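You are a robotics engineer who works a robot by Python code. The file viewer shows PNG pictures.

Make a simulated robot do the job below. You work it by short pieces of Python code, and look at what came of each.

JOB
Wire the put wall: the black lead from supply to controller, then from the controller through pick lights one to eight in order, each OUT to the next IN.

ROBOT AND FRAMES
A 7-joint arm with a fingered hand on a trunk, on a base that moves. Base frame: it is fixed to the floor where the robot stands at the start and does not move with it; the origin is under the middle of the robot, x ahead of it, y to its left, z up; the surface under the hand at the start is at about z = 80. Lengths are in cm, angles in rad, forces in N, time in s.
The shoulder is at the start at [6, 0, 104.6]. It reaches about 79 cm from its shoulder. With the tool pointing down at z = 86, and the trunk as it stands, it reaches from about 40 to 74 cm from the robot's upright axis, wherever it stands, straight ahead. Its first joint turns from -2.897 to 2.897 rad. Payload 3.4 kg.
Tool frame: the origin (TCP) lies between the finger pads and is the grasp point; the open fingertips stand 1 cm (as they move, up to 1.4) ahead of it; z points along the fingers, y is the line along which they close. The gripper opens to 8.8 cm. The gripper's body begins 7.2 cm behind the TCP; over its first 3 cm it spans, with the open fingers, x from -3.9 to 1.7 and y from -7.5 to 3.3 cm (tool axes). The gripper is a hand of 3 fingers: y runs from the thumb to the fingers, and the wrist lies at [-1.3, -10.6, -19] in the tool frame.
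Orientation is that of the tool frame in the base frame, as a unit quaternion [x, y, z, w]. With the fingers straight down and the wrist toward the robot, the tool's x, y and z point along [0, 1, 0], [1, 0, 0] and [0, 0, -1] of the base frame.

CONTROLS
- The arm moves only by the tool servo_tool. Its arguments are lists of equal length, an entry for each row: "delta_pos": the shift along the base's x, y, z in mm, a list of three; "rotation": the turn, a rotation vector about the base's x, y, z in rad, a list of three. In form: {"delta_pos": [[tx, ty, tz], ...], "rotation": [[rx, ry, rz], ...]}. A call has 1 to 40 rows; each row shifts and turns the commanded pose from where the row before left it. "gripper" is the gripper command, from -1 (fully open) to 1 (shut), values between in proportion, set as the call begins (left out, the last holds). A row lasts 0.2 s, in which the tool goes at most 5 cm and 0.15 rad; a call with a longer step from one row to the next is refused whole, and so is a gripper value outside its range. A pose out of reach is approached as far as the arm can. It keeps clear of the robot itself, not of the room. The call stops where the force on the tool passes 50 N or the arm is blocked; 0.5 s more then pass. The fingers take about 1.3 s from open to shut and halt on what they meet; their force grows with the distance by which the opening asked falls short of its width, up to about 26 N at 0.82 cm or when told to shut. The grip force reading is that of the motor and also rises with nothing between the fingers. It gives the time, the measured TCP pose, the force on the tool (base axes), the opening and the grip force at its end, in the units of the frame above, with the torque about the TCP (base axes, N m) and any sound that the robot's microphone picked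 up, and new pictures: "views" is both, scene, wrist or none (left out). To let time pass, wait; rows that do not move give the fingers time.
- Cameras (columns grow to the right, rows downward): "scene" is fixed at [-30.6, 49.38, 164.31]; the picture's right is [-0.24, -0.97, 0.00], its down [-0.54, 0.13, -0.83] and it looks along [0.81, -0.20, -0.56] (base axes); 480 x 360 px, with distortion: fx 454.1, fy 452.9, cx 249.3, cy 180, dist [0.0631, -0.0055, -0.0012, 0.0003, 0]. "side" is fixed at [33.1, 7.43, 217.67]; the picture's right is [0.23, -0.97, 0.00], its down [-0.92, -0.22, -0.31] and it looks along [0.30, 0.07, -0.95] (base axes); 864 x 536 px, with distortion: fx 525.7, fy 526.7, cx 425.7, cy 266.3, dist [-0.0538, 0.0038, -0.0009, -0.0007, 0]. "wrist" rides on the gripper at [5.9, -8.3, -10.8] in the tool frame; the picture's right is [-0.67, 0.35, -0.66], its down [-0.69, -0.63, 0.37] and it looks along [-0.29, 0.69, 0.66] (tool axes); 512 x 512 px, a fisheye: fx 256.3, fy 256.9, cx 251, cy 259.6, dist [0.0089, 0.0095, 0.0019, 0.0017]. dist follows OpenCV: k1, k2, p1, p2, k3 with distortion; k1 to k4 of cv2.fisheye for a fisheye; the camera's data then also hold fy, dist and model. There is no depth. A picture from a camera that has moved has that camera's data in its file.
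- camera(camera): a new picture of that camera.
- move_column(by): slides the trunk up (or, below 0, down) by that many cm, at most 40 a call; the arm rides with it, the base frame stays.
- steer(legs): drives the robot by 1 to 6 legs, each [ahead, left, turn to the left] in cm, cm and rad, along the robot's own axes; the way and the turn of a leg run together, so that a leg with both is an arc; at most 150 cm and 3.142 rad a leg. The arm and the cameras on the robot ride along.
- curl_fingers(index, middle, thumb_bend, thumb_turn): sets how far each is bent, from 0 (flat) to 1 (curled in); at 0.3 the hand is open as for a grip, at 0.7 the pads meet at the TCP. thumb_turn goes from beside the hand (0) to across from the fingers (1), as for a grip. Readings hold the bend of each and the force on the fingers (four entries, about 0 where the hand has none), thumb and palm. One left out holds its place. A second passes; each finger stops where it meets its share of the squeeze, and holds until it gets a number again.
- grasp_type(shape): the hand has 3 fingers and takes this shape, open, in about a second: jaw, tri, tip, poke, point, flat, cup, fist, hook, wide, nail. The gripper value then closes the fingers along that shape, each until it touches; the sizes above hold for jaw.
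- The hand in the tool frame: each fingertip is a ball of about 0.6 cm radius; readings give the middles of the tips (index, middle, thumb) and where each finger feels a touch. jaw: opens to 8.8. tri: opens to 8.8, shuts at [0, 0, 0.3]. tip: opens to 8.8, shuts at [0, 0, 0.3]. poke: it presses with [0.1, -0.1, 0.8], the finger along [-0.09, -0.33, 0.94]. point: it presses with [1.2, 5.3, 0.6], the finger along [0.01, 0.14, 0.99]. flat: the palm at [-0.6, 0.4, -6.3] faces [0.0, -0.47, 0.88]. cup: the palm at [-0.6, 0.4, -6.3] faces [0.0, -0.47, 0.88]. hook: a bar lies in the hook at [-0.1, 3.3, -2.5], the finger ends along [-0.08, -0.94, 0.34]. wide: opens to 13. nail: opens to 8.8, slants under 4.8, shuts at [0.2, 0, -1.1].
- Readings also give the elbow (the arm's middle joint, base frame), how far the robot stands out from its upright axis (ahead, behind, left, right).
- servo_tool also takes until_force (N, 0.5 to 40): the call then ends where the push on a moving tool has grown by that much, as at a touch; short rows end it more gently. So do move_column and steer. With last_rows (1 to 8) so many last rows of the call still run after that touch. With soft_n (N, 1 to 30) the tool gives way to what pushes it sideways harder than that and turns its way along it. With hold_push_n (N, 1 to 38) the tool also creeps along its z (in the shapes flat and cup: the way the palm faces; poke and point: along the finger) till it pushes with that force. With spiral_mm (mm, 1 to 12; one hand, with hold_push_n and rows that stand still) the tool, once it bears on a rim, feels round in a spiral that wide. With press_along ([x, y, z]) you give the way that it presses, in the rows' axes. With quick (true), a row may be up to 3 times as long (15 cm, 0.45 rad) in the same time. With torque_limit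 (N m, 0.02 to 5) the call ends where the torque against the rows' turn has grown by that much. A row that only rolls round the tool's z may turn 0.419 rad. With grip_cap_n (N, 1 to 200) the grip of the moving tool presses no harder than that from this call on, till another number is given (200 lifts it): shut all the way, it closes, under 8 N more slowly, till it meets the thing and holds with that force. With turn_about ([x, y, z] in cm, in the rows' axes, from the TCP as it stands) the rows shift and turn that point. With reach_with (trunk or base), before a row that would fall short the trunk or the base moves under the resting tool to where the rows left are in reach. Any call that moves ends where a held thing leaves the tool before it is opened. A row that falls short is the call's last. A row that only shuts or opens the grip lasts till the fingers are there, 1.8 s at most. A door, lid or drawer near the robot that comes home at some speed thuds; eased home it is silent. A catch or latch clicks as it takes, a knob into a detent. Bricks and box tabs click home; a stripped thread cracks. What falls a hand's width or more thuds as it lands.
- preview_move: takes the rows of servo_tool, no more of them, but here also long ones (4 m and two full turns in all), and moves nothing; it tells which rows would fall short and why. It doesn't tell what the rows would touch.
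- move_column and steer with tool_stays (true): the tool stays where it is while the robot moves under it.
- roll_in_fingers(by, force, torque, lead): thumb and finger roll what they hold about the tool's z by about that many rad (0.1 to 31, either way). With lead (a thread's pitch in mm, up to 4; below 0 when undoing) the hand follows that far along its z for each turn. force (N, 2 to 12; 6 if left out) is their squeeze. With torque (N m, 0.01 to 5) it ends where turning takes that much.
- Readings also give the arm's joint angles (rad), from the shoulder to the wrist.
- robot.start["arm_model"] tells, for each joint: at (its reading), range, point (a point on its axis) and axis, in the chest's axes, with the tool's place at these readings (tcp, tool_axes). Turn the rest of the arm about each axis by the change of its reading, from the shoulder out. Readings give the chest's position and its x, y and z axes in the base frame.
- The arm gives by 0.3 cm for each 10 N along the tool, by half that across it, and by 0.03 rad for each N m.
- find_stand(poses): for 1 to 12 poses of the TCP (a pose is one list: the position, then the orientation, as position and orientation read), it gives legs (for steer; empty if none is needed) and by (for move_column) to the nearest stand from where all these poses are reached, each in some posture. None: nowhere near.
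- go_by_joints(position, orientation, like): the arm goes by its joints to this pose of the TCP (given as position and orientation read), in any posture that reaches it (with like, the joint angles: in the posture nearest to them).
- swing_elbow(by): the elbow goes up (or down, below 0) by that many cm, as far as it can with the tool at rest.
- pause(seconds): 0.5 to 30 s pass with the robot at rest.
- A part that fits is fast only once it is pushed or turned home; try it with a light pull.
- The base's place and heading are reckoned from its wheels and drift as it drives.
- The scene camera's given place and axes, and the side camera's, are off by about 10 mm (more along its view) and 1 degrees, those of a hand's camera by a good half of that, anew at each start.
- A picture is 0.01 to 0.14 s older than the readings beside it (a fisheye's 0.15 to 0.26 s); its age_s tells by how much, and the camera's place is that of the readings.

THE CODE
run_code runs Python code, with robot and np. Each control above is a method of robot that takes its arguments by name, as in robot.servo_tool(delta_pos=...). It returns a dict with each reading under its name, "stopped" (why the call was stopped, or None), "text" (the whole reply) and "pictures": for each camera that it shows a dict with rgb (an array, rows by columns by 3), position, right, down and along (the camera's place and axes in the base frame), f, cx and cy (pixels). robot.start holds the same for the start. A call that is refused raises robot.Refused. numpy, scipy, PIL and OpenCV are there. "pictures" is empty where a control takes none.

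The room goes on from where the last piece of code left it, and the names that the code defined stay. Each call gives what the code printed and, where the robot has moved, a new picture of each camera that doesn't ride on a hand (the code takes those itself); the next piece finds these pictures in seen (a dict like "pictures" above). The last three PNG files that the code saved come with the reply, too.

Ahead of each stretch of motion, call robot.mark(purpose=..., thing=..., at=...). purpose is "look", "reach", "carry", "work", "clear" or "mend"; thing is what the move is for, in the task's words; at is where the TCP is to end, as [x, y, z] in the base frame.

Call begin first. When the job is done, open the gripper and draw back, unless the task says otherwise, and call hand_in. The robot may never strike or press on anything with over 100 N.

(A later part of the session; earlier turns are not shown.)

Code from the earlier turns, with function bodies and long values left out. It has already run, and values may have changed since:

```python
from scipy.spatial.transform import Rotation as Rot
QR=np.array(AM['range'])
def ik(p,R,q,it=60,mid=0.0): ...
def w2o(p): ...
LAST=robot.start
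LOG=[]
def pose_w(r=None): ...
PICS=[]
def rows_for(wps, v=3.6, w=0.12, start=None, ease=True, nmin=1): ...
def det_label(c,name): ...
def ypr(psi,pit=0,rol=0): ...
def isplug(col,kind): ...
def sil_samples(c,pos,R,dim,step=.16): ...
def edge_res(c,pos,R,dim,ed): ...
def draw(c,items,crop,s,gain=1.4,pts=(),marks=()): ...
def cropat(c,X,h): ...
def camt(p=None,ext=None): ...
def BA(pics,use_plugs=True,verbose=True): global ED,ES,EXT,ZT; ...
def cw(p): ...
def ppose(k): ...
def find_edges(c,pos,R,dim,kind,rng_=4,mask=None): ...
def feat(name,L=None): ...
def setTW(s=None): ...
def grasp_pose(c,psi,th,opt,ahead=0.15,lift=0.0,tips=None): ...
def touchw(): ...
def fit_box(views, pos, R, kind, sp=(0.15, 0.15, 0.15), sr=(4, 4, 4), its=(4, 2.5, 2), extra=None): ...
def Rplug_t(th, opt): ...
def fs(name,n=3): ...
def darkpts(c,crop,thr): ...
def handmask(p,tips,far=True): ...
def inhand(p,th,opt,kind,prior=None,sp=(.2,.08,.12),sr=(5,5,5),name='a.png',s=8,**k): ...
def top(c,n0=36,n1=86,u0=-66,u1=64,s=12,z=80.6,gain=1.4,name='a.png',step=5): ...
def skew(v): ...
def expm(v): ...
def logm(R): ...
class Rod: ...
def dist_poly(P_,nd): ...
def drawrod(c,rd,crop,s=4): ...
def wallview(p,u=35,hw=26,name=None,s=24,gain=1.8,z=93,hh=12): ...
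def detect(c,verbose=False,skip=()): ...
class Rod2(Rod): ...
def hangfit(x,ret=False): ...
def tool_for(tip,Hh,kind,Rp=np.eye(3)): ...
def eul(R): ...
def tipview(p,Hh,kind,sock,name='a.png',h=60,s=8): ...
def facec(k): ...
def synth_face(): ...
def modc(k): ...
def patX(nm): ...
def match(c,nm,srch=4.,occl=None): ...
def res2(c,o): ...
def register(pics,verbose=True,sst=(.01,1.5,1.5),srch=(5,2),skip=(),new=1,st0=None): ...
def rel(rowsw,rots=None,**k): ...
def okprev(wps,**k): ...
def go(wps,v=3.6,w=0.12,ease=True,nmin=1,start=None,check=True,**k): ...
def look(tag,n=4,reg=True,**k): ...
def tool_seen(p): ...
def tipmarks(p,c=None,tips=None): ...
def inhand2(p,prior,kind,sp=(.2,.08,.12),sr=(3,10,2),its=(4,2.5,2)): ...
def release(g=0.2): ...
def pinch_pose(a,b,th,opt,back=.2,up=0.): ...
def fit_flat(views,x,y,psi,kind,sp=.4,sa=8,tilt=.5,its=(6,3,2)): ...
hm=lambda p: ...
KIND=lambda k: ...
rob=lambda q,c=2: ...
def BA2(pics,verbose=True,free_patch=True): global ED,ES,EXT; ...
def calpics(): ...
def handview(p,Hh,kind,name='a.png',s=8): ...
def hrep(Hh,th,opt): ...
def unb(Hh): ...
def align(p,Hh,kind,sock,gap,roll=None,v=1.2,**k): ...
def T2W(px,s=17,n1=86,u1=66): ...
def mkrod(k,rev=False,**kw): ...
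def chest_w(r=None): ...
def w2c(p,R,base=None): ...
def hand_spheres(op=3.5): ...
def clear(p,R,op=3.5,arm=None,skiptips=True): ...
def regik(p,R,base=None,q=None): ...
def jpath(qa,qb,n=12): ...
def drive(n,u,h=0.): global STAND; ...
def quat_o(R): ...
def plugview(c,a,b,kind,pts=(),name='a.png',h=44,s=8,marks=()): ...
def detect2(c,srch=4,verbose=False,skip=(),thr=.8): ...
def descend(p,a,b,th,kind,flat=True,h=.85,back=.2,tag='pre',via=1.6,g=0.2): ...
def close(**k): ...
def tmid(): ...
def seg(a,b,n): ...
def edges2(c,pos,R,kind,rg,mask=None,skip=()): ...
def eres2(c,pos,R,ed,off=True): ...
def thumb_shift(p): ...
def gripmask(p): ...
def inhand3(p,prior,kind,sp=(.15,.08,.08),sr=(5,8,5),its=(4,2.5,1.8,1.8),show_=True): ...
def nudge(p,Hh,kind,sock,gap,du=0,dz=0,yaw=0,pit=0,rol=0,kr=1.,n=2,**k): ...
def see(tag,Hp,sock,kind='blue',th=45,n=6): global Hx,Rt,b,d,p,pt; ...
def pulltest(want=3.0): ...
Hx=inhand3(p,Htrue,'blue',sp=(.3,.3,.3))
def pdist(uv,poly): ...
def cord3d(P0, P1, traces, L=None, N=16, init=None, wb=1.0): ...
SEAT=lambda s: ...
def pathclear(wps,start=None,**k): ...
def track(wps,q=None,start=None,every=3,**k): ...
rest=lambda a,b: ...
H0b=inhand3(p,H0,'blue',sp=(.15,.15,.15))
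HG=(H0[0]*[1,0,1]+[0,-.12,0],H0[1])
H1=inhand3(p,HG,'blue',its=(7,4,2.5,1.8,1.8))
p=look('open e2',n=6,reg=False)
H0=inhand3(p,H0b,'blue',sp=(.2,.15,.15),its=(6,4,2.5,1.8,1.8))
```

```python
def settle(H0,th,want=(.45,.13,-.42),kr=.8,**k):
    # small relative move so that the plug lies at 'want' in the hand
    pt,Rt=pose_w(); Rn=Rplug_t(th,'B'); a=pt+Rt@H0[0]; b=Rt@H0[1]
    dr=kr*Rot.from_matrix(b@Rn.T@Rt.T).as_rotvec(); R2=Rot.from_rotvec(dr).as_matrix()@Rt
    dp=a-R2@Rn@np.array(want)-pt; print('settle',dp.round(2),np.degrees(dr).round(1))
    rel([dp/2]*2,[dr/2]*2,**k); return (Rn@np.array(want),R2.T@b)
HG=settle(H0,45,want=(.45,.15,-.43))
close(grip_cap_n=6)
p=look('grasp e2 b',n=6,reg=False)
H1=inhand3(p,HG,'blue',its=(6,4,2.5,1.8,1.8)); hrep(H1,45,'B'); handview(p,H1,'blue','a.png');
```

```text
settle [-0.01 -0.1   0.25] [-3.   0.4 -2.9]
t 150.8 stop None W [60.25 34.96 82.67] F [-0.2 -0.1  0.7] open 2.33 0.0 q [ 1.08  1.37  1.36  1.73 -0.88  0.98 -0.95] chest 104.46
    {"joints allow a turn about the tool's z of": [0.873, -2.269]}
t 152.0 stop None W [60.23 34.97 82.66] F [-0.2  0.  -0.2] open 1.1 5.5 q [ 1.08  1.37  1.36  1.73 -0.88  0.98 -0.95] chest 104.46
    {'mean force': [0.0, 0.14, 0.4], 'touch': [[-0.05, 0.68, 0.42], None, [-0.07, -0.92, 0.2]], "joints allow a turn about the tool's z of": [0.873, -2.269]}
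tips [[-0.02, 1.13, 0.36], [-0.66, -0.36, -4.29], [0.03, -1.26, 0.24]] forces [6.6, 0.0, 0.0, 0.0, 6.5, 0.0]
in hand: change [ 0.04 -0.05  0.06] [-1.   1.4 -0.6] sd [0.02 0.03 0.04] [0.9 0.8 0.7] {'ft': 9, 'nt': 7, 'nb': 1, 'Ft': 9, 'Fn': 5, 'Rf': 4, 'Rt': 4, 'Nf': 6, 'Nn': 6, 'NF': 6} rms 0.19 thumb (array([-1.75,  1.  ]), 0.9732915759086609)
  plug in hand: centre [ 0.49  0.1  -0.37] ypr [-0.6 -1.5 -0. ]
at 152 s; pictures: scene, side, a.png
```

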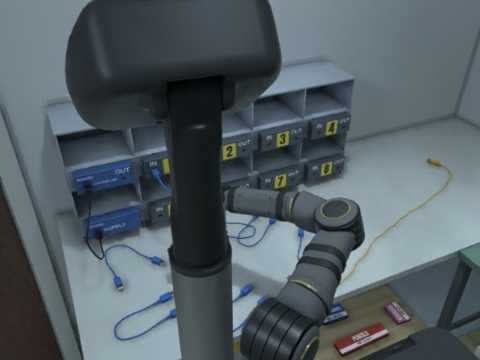

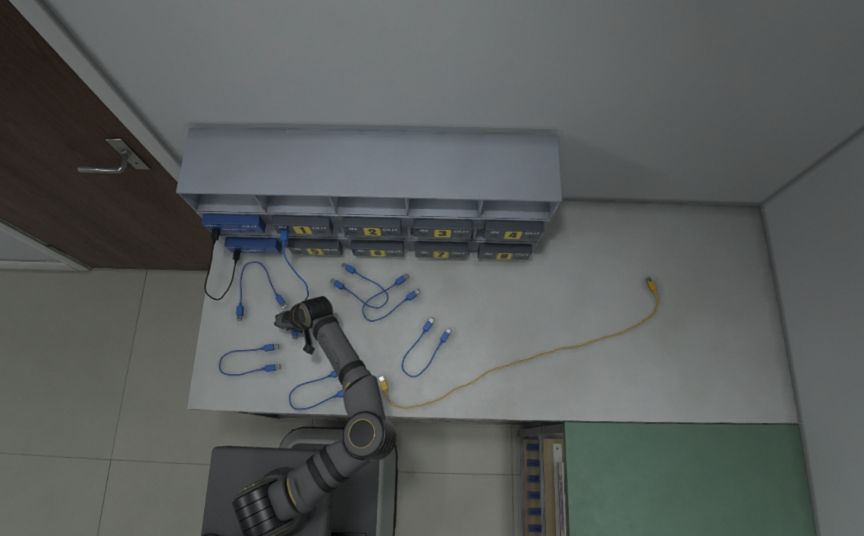

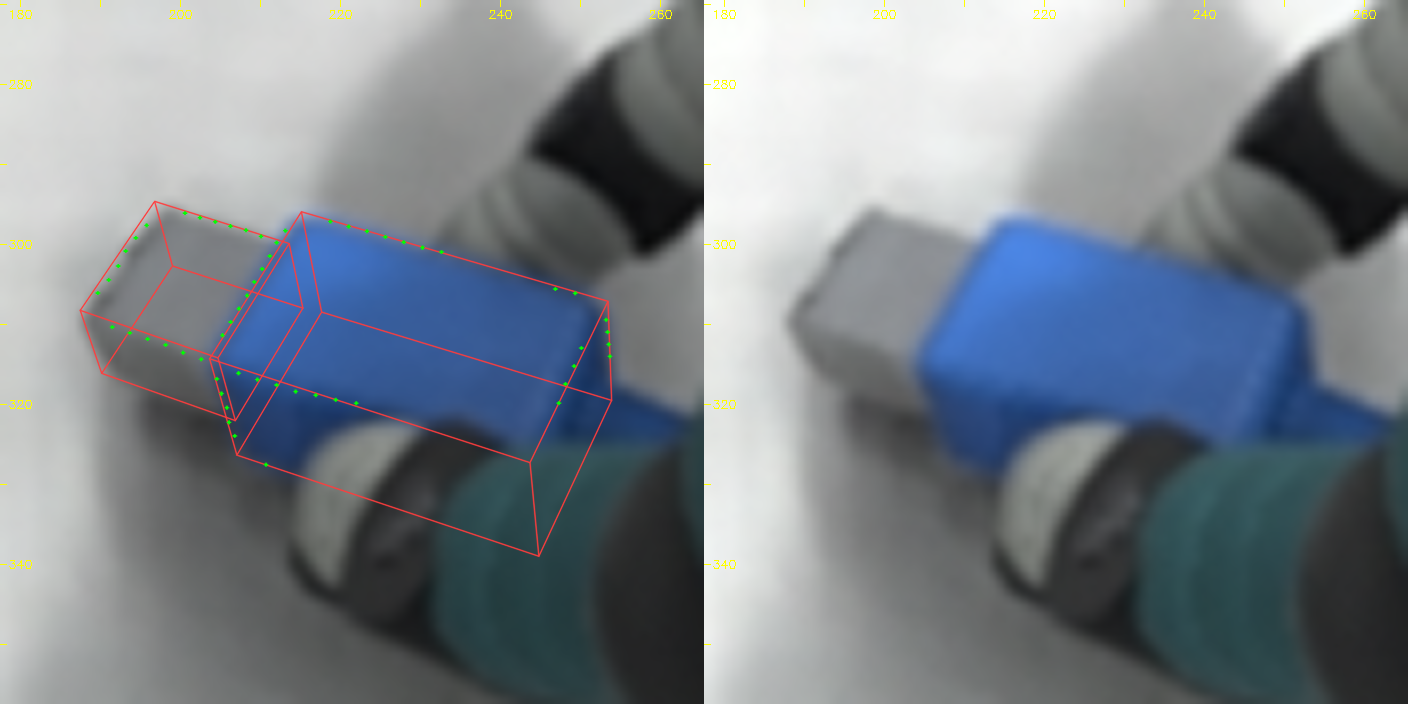

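```python
print(feat('PC'),feat('PS'),feat('OC'))
cd=fs('side',3); cs=fs('scene',3); ph=[q for q in PICS if q.get('tag')=='hover e2'][-1]
Xk=cord3d(SEAT('PC'),SEAT('PS'),[(cd,[(212,250),(207,270),(205,290),(212,299),(222,296),(231,280),(235,265)]),(cw(ph),[(445,189),(400,169),(362,160),(338,172),(332,195),(336,212)])],L=30)
print(Xk[::8].round(1)); SOFT={'k':Xk}
def plug2tool(a,b,Hh): R=b@Hh[1].T; return a-R@Hh[0],R
P=lambda a,y,pi=0,ro=0,Hh=None:plug2tool(np.array(a,float),ypr(*np.radians([y,pi,ro])),Hh or H1)
wps=[P([61,37,86],155,-35),P([64,44,93],90,-15),P([69.5,45.5,99],35,-3),P([74,43.3,100.3],0),tool_for(feat('OC')-[1.0,0,0],H1,'blue')]
pathclear(wps); okprev(wps); track(wps);
```

```text
[ 80.73   52.32  100.252] [80.73  52.32  85.252] [ 80.73   43.32  100.272]
cord fit [np.float64(2.4), np.float64(2.3)]
[[ 78.1  52.3 100.3]
 [ 74.6  52.8  99.4]
 [ 71.5  54.   97.2]
 [ 68.4  55.   94.9]
 [ 66.2  55.2  91.7]
 [ 67.   54.   88.1]
 [ 70.4  53.   86.3]
 [ 74.3  52.4  85.5]
 [ 78.1  52.3  85.3]]
29 rows, worst {'hard': ((3.0, 0, 'C'), 29)}
29 rows: every row is in reach
fingertips at the last pose, as now bent (base frame): [[66.9, 57.8, 100.3], [62.8, 58.3, 103.1], [66.3, 60.1, 100.4]]
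   0 [60. 35. 83.] [ 1.08  1.37  1.36  1.73 -0.89  0.97 -0.95] 0.0
   3 [61. 37. 86.] [ 1.06  1.33  1.4   1.69 -0.78  0.98 -0.75] 0.0
   6 [62. 39. 89.] [ 1.1   1.24  1.4   1.79 -0.73  0.77 -0.4 ] 0.0
   9 [63. 41. 91.] [ 1.12  1.06  1.36  1.92 -0.7   0.5  -0.02] 0.0
   12 [64. 43. 93.] [ 1.07  0.78  1.27  2.04 -0.61  0.23  0.39] 0.0
   15 [65. 44. 95.] [ 0.87  0.41  1.05  2.13 -0.41  0.    0.76] 0.0
   18 [67. 45. 97.] [-0.32  0.17 -0.1   2.15  0.32 -0.09  0.62] 0.0
   21 [69. 45. 99.] [-1.54  0.72 -1.42  2.06  1.41  0.21  0.31] 0.0
   24 [ 70.  44. 100.] [-1.54  1.27 -1.64  1.88  1.12  0.59  1.2 ] 0.0
   27 [ 73.  43. 101.] [-1.35  1.51 -1.77  1.55  0.94  0.95  1.75] 0.01
   29 [ 77.  43. 101.] [-1.2   1.52 -1.77  1.34  0.92  1.    1.83] 0.0
at 152 s; pictures: scene, side
```

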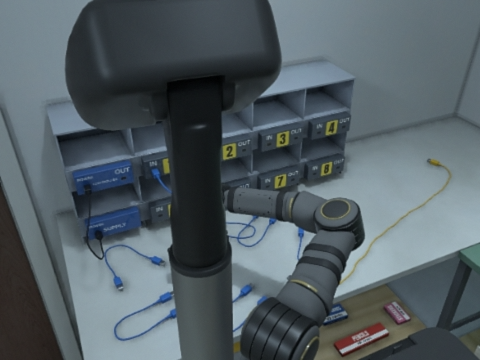

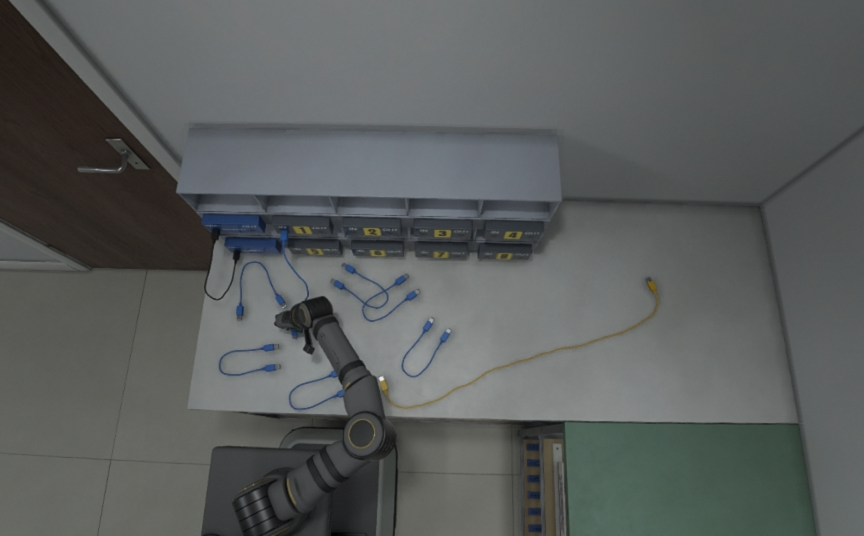

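```python
import time
print(QR)
def jtrack(wps,q=None,start=None,base=None,**k):
    dp,dr,PP,RR=rows_for(wps,start=start,**k); q=np.array(LAST['joint angles'] if q is None else q); Q=[q]; E=[]; EL=[]
    for x,R in zip(PP[1:],RR.as_matrix()[1:]):
        pc,Rc_=w2c(x,R,base); q,e,pts=ik(pc,Rc_,q,12); Q.append(q); E.append(e); EL.append(pts[3])
    Q=np.array(Q); dQ=np.diff(Q,axis=0)
    return dict(q=q,Q=Q,err=max(E),len=np.linalg.norm(dQ,axis=1).sum(),vmax=np.abs(dQ).max(),lim=np.minimum(Q-QR[:,0],QR[:,1]-Q).min(),elb=np.array(EL),n=len(dp))
def jrep(J): print('n',J['n'],'len',round(J['len'],2),'vmax',round(J['vmax'],2),'lim',round(J['lim'],2),'err',round(J['err'],2),'q',J['q'].round(2),'elbow z min',J['elb'][:,2].min().round(0))
t0=time.time(); J=jtrack(wps); print(time.time()-t0); jrep(J)
for w in ([P([61,37,86],155,-35),P([62,39,93],85,-17),P([69,41,100],22,-3),P([74,43.3,100.3],0)],
          [P([61,37,86],150,-35),P([64,39,92],85,-25),P([69,41,97],22,-8),P([74,43.3,100.3],0)],
          [P([61,36,87],150,-35),P([64,38,96],85,-30),P([69,40,101],22,-12),P([74,43.3,100.3],0)],
          [P([62,37,87],150,-35),P([68,40,96],85,-20),P([71,42,101],25,-5),P([74,43.3,100.3],0)],
          [P([61,37,85],150,-30),P([64,40,88],85,-10),P([68,42,93],22,0),P([74,43.3,100.3],0)],
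          [P([61,37,87],150,-30),P([64,40,99],95,-5),P([68,41,103],35,0),P([74,43.3,100.3],0)]):
    jrep(jtrack(w+wps[-1:]))
```

```text
[[-2.862  2.862]
 [-1.466  2.059]
 [-2.566  2.566]
 [ 0.035  2.566]
 [-2.862  2.862]
 [-2.007  2.007]
 [-3.002  3.002]]
0.12188482284545898
n 29 len 9.06 vmax 0.58 lim 0.41 err 0.01 q [-1.2   1.52 -1.77  1.34  0.92  1.    1.83] elbow z min 2.0
n 29 len 7.01 vmax 0.82 lim 0.28 err 0.01 q [-0.21  0.7   0.38  1.34  1.8  -1.22 -0.24] elbow z min 5.0
n 29 len 7.58 vmax 0.63 lim 0.39 err 0.01 q [-1.2   1.2  -1.41  1.34  0.37  0.83  2.1 ] elbow z min 5.0
n 29 len 6.19 vmax 0.41 lim 0.04 err 0.01 q [-0.29  0.68  0.26  1.34 -1.27  1.18  2.89] elbow z min 5.0
n 29 len 6.29 vmax 0.41 lim 0.09 err 0.01 q [-0.53  0.67 -0.09  1.34 -1.06  1.06  2.83] elbow z min 5.0
n 29 len 5.89 vmax 0.24 lim 0.28 err 0.01 q [-0.14  0.72  0.5   1.34  1.74 -1.26 -0.23] elbow z min 5.0
n 29 len 5.48 vmax 0.19 lim 0.17 err 0.01 q [ 1.93 -1.29  1.63  1.34  0.54  0.87  2.01] elbow z min 5.0
at 152 s; pictures: none, as the robot has not moved
```

```python
wps=[P([61,37,85],150,-30),P([64,40,88],85,-10),P([68,42,93],22,0),P([74,43.3,100.0],0),tool_for(feat('OC')-[1.2,0,0],H1,'blue')]
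pathclear(wps)
robot.mark(purpose='carry',thing='blue lead plug to the controller OUT',at=w2o(wps[-1][0]).tolist())
go(wps,grip_cap_n=11.5)
see('pre OC',H1,'OC')
_=handview(p,Hx,'blue','b.png')
```

```text
29 rows, worst {'hard': ((3.2, 0, 'C'), 29)}
t 158.5 stop None W [ 76.33  43.38 100.72] F [-0.7  0.   0.3] open 0.78 11.6 q [-0.11  0.72  0.54  1.36  1.71 -1.28 -0.22] chest 104.5
    {'touch': [[0.05, 0.72, 0.47], None, [0.08, -0.89, 0.32]], "joints allow a turn about the tool's z of": [4.014, -6.283]}
   err [-0.2   0.17  0.09] [-0.05 -0.11 -0.05]
stand 3 [0.205 0.264 0.818] change [-0.001 -0.038  0.089] sd [0.001 0.089 0.099] cost 53.5
   pre OC [-0.064 -0.025 -0.081  0.001 -0.     0.002] {'i1': 0.3, 'o1': 0.3, 'O1': 0.2, 'L2': 0.3, 'i2': 1.4, 'I2': 0.4, 'pC': 0.3, 'cC': 0.9, 'oC': 0.2, 'OC': 0.5}
in hand: change [ 0.14 -0.08  0.04] [0.2 4.1 1.8] sd [0.02 0.03 0.05] [1.1 0.9 0.9] {'ft': 7, 'nt': 3, 'nb': 1, 'Ft': 9, 'Fn': 5, 'Rf': 4, 'Rt': 4, 'Nf': 5, 'Nn': 5, 'NF': 2} rms 0.24 thumb (array([-1.5 , -1.75]), 0.9691284894943237)
  plug in hand: centre [ 0.59  0.07 -0.4 ] ypr [ 1.2 -5.6  0.3]
tip - socket [-1.58  0.36 -0.25] plug ypr [ 2.  -3.9  0.2] | tool seen - read [-0.25  0.16 -0.15]
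[[0.07, 0.97, 0.37], [-0.68, -0.28, -4.93], [0.02, -1.3, 0.33]] [11.3, 0.0, 0.0, 0.0, 11.4, 0.0]
at 159 s; pictures: scene, side, a.png, b.png
```

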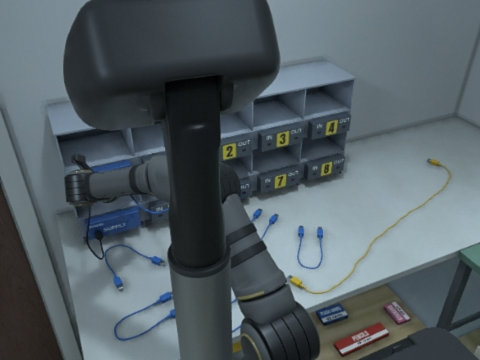

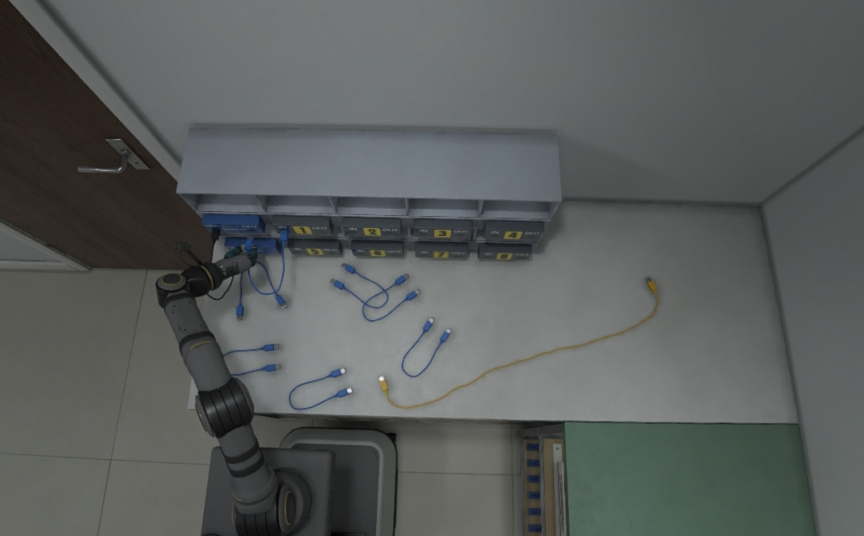

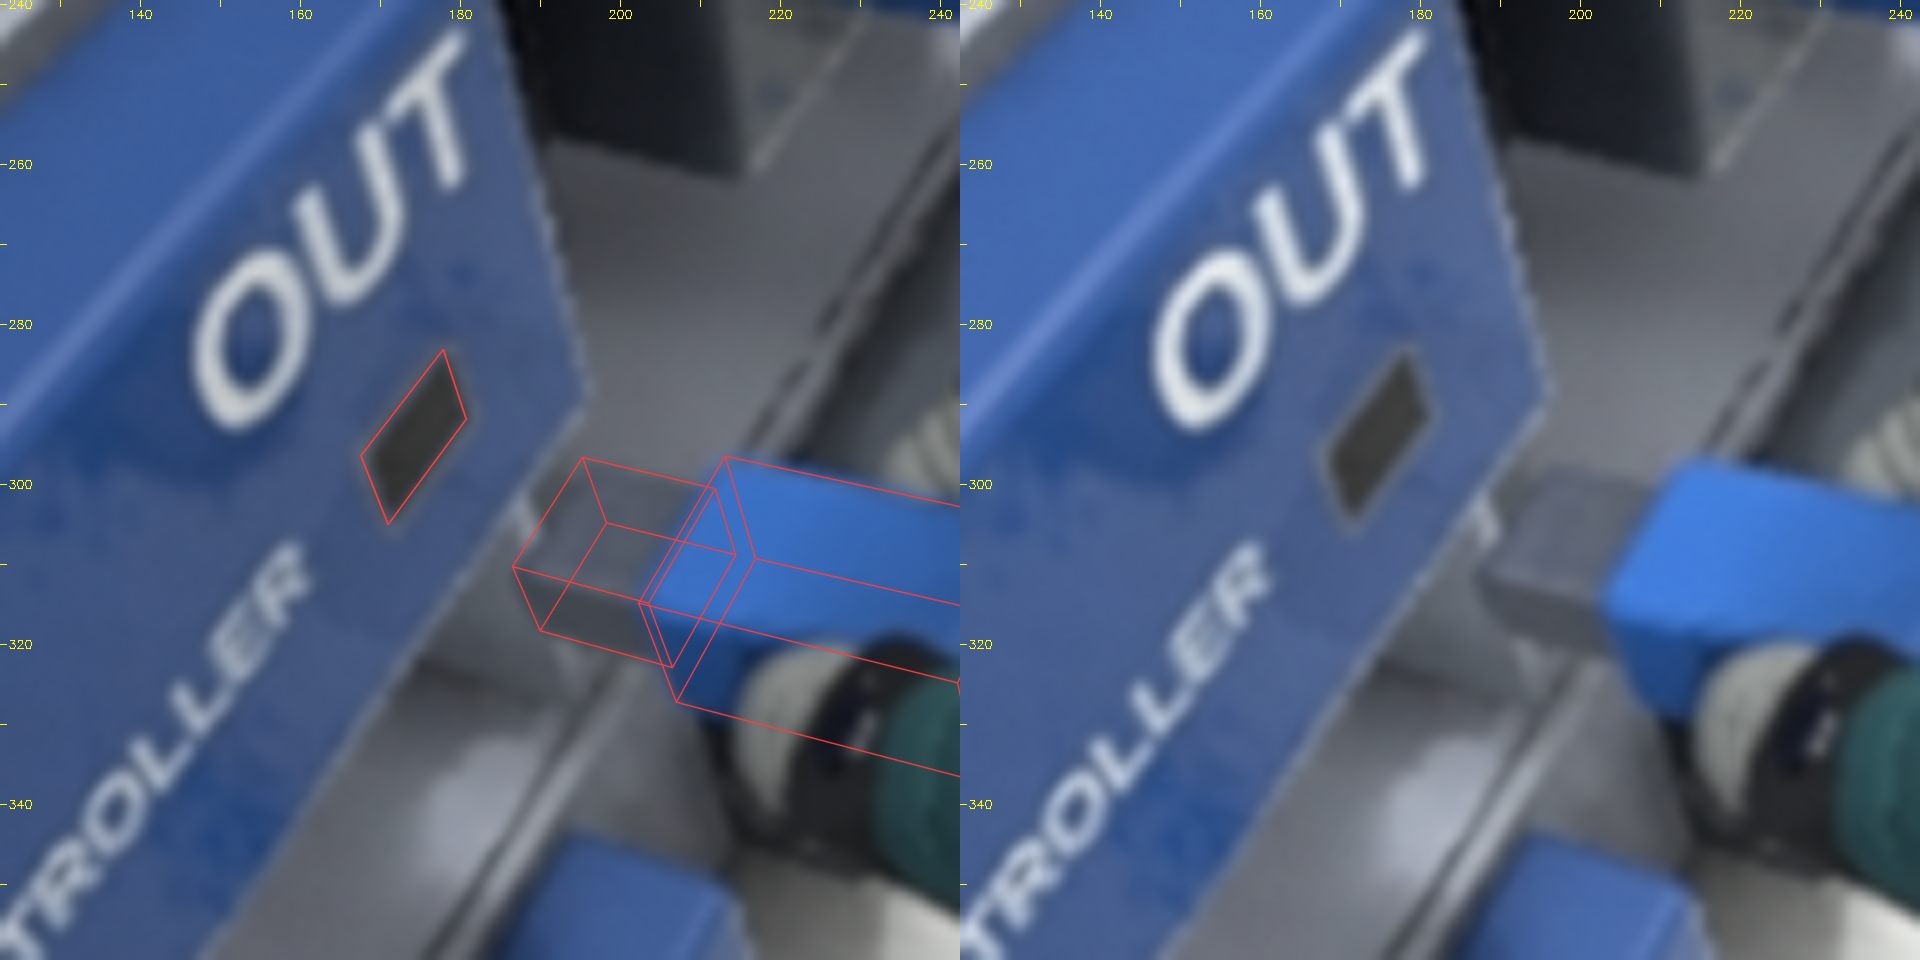

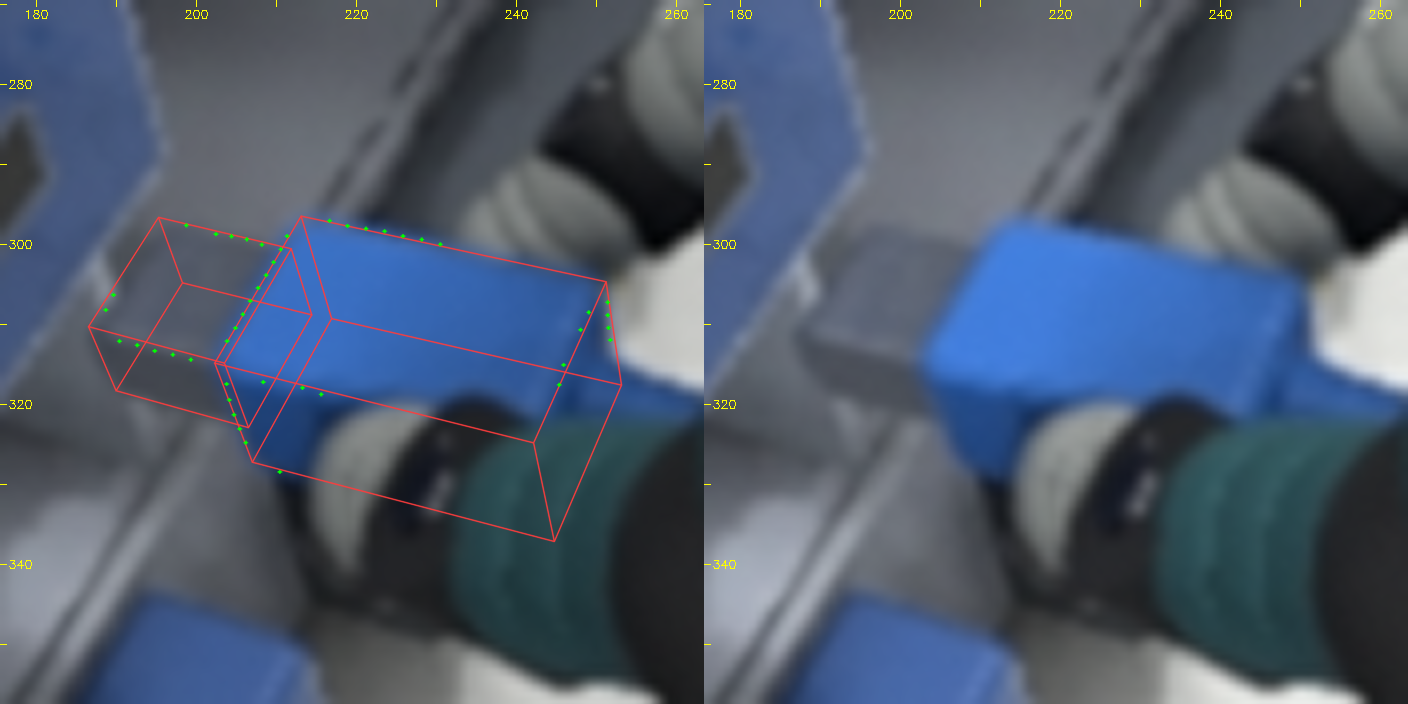

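```python
robot.mark(purpose='work',thing='blue lead plug into the controller OUT',at=w2o(tool_for(feat('OC')+[1.2,0,0],Hx,'blue')[0]).tolist())
nudge(p,Hx,'blue','OC',.3,du=-.09,dz=-.08,n=3)
see('OC gap',Hx,'OC')
```

```text
nudge [ 1.25 -0.34 -0.04] [-0.1 -3.9 -2. ]
t 159.8 stop None W [ 77.53  43.08 100.52] F [-0.4 -0.3 -0.1] open 0.81 11.4 q [-0.14  0.76  0.51  1.31  1.66 -1.29 -0.14] chest 104.5
    {'touch': [[0.11, 0.75, 0.38], None, [0.08, -1.02, 0.32]], "joints allow a turn about the tool's z of": [4.014, -6.283]}
stand 3 [0.204 0.254 0.81 ] change [-0.    -0.01  -0.009] sd [0.001 0.09  0.098] cost 54.8
   OC gap [-0.001  0.069 -0.05  -0.004  0.     0.001] {'i1': 0.3, 'o1': 0.3, 'O1': 0.4, 'L2': 0.3, 'i2': 0.6, 'I2': 0.6, 'pC': 0.4, 'cC': 0.7, 'oC': 0.2, 'OC': 1.5}
in hand: change [ 0.13 -0.09  0.04] [-0.3  0.8  0.2] sd [0.03 0.04 0.05] [1.  0.8 1.3] {'ft': 7, 'nt': 6, 'nb': 1, 'Ft': 8, 'Fn': 3, 'Rf': 4, 'Rt': 5, 'Nf': 0, 'Nn': 0, 'NF': 6} rms 0.26 thumb (array([-1.25, -1.75]), 0.9698909521102905)
  plug in hand: centre [ 0.58  0.06 -0.41] ypr [ 1.4 -6.4  0.1]
tip - socket [-0.13 -0.09 -0.14] plug ypr [ 0.3 -0.9 -0.4] | tool seen - read [-0.05  0.07 -0.  ]
[[0.07, 0.97, 0.37], [-0.68, -0.28, -4.93], [0.02, -1.3, 0.33]] [11.6, 0.0, 0.1, 0.0, 11.6, 0.1]
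at 160 s; pictures: scene, side, a.png
```

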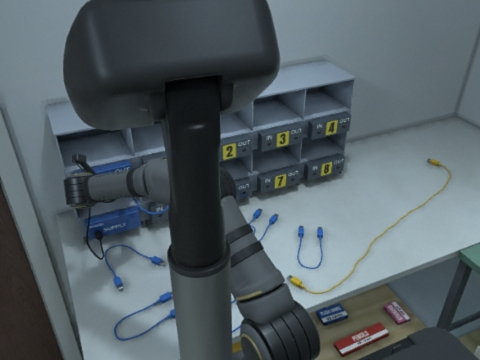

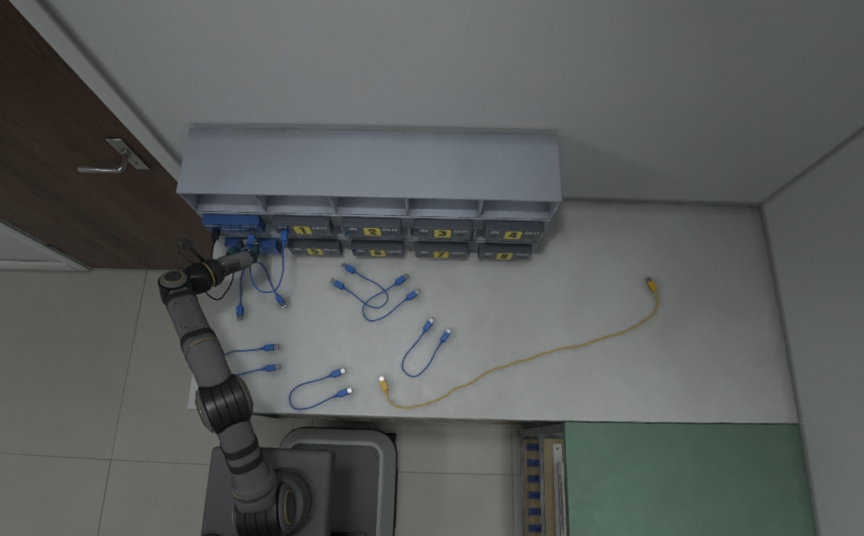

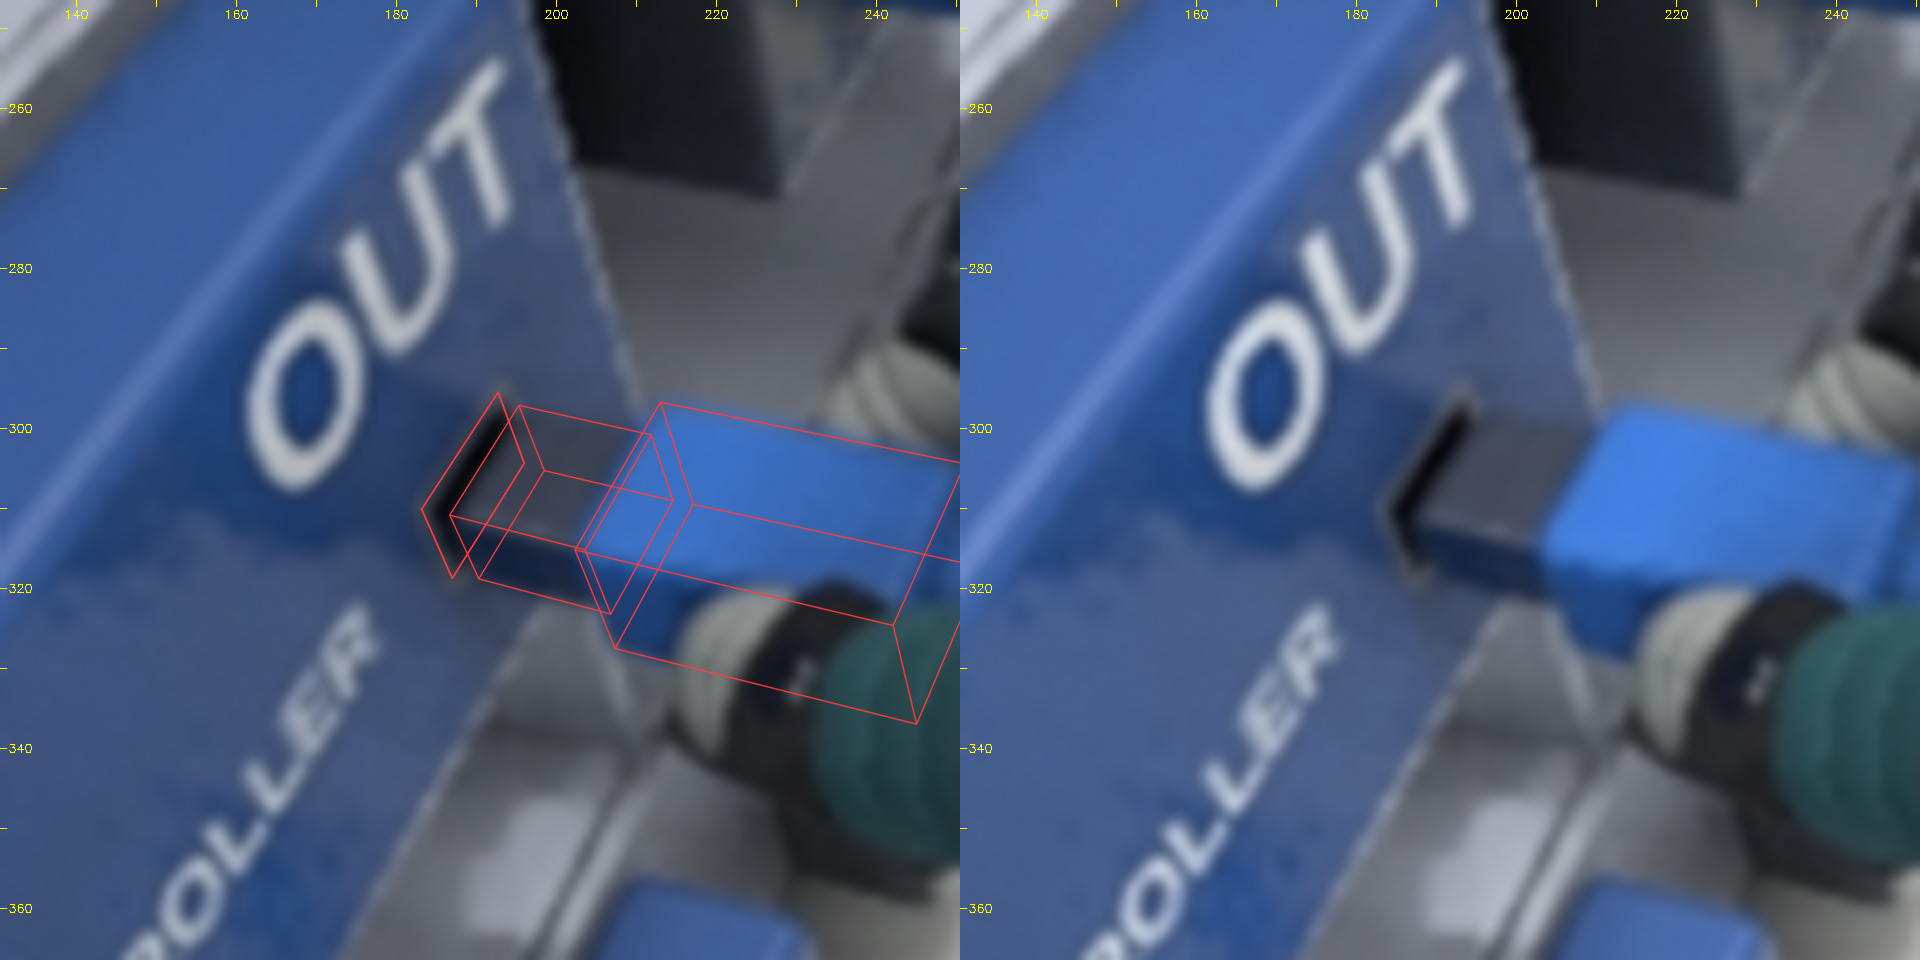

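```python
r=rel([[.08,0,.03]]+[[.12,0,0]]*13,until_force=7)
see('OC fed',Hx,'OC')
```

```text
t 163.0 stop stopped in row 13: the force on the tool changed by as much as was asked; the commanded pose now lies on the row's line, as far along as the tool got W [ 78.56  43.13 100.71] F [-3.9  0.3 -0.9] open 0.89 11.1 q [-0.14  0.79  0.51  1.26  1.66 -1.28 -0.18] chest 104.5
    {'touch': [[-0.03, 0.74, 0.44], None, [0.05, -0.87, 0.29]], "joints allow a turn about the tool's z of": [4.014, -6.283], 'stopped in row 13': "the force on the tool changed by as much as was asked; the commanded pose now lies on the row's line, as far along as the tool got"}
stand 3 [0.204 0.196 0.813] change [-0.    -0.058  0.004] sd [0.001 0.091 0.097] cost 54.4
   OC fed [ 0.092 -0.043  0.03   0.    -0.003  0.001] {'i1': 0.4, 'o1': 0.3, 'O1': 0.6, 'L2': 0.2, 'i2': 0.4, 'pC': 0.1, 'cC': 0.4, 'oC': 0.4}
in hand: change [ 0.02 -0.08  0.02] [-2.7 -0.8  4. ] sd [0.03 0.04 0.05] [1.3 1.1 1.5] {'ft': 6, 'nt': 4, 'nb': 0, 'Ft': 7, 'Fn': 2, 'Rf': 4, 'Rt': 5, 'Nf': 1, 'Nn': 0, 'NF': 0} rms 0.2 thumb (array([-0.25, -0.25]), 0.968233048915863)
  plug in hand: centre [ 0.47  0.07 -0.41] ypr [ 5.4 -5.7 -2.2]
tip - socket [0.66 0.04 0.  ] plug ypr [ 4.2 -0.  -2.7] | tool seen - read [-0.22 -0.02 -0.07]
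[[0.07, 0.97, 0.37], [-0.68, -0.28, -4.93], [-0.02, -1.32, 0.21]] [11.8, 0.1, 0.0, 0.0, 11.9, 0.0]
at 163 s; pictures: scene, side, a.png
```

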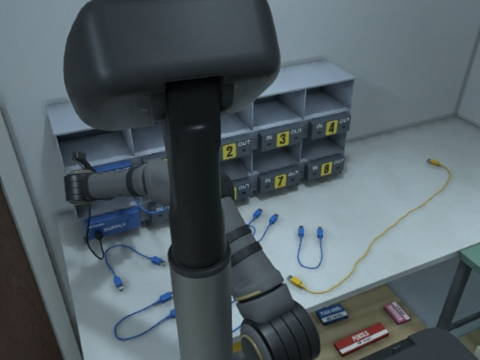

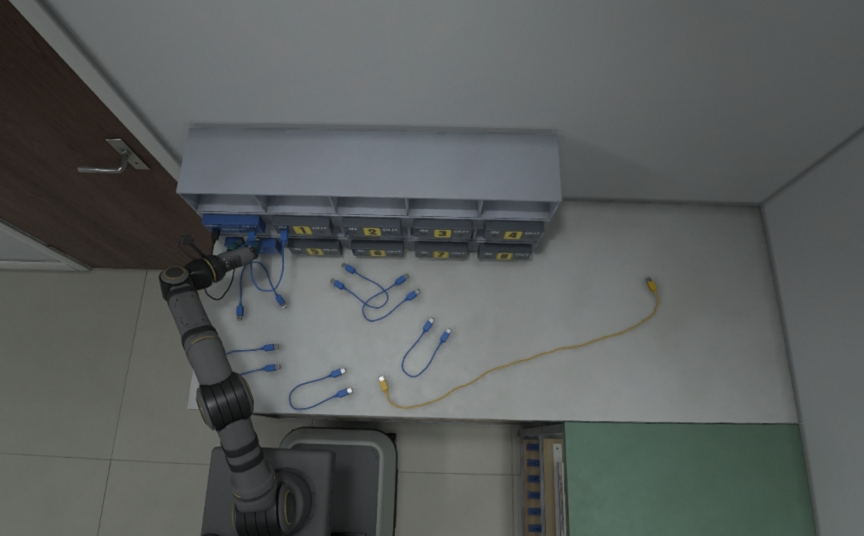

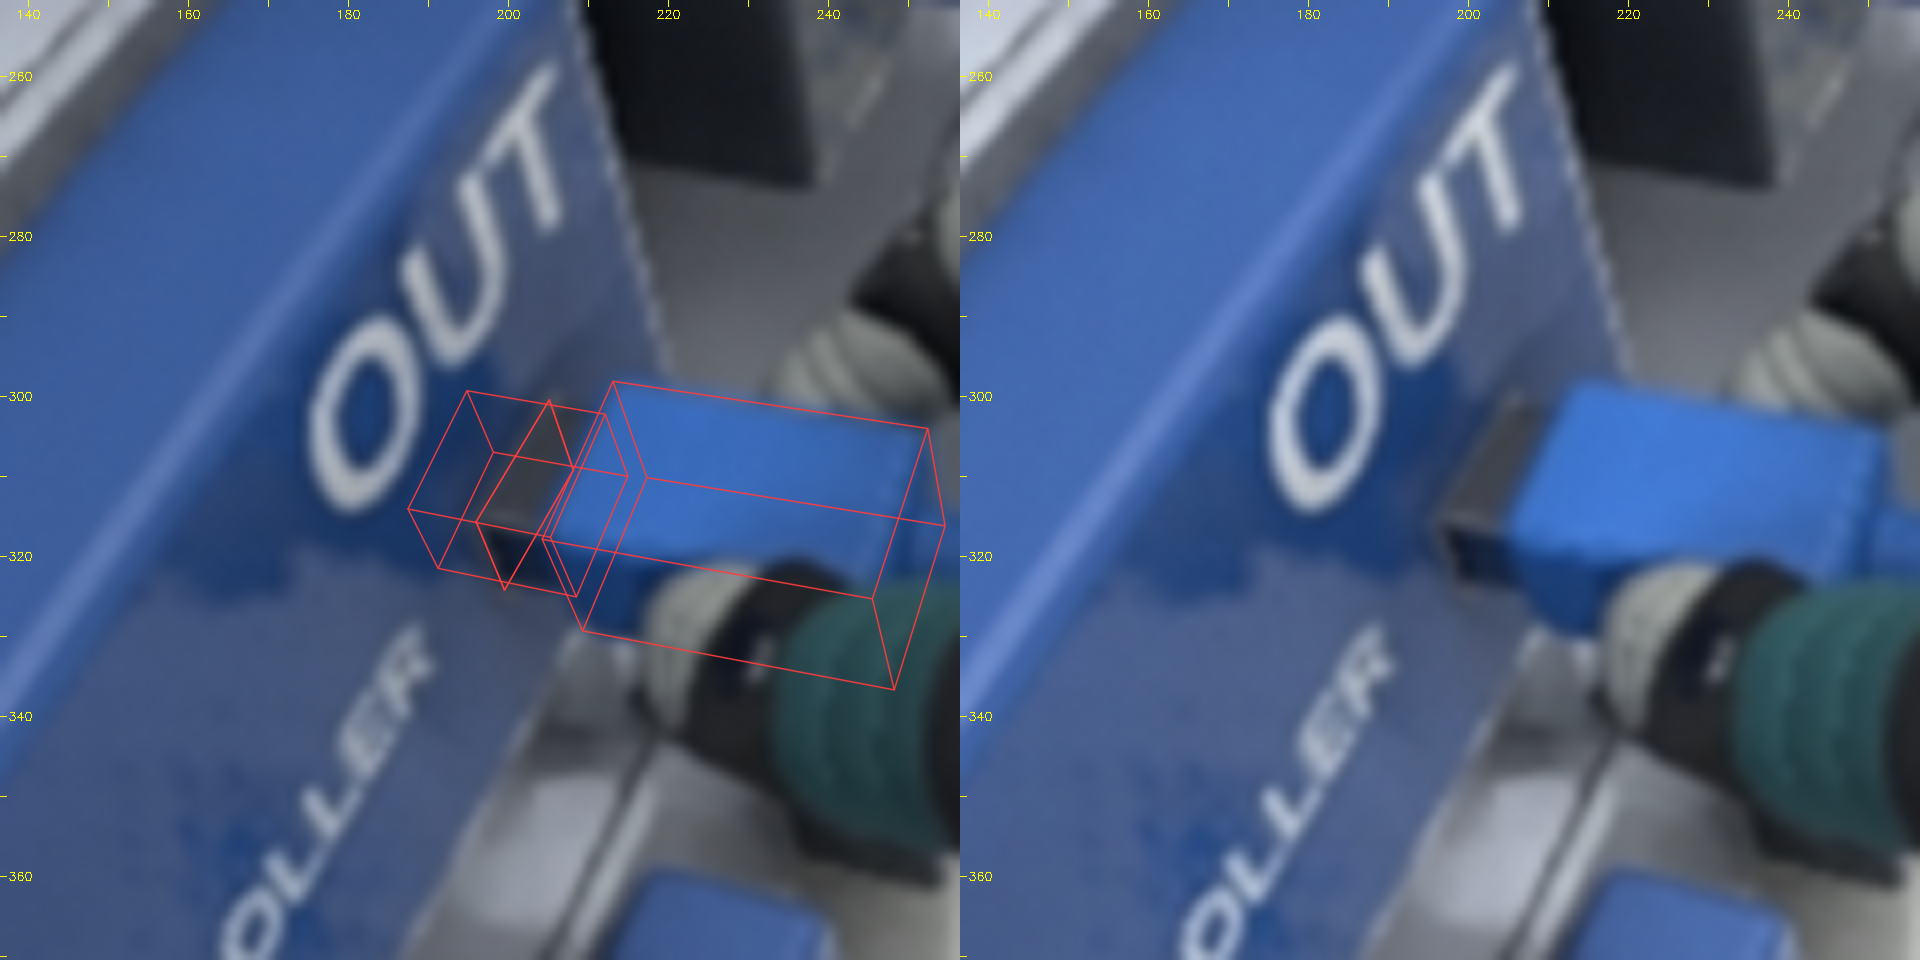

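```python
r=rel([[.12,.03,0]]*4+[[.14,0,0]]*9,until_force=17,grip_cap_n=200)
if r.get('heard'): pulltest()
p=look('OC home',n=4)
a0,b0=SEAT('OC'); plugview(cw(p),a0,b0,'blue',(),'a.png',h=55);
```

```text
t 166.1 stop stopped in row 13: the force on the tool changed by as much as was asked; the commanded pose now lies on the row's line, as far along as the tool got W [ 79.29  43.28 100.87] F [-6.1  0.7  0.1] open 0.7 26.4 q [-0.15  0.83  0.5   1.19  1.66 -1.29 -0.2 ] chest 104.41
    {'touch': [[-0.02, 0.75, 0.42], None, [-0.2, -0.73, 0.18]], "joints allow a turn about the tool's z of": [4.014, -6.283], 'heard': 'snap', 'stopped in row 13': "the force on the tool changed by as much as was asked; the commanded pose now lies on the row's line, as far along as the tool got"}
t 167.2 stop None W [ 79.04  43.06 100.58] F [3.8 0.7 1.9] open 0.69 25.8 q [-0.15  0.82  0.5   1.22  1.66 -1.29 -0.19] chest 104.32
    {'mean force': [3.13, 1.89, 2.19], 'touch': [[0.11, 0.76, 0.4], None, [-0.22, -0.76, 0.23]], "joints allow a turn about the tool's z of": [4.014, -6.283]}
PULL 0.57 [3.4 1.2 2.2] None
stand 3 [0.204 0.166 0.862] change [-0.001 -0.029  0.049] sd [0.001 0.093 0.096] cost 51.6
   OC home [-0.032 -0.019  0.042 -0.    -0.001  0.001] {'i1': 0.2, 'o1': 0.4, 'O1': 0.4, 'L2': 0.3, 'pC': 0.1, 'cC': 0.5, 'oC': 0.2}
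at 167 s; pictures: scene, side, a.png
```

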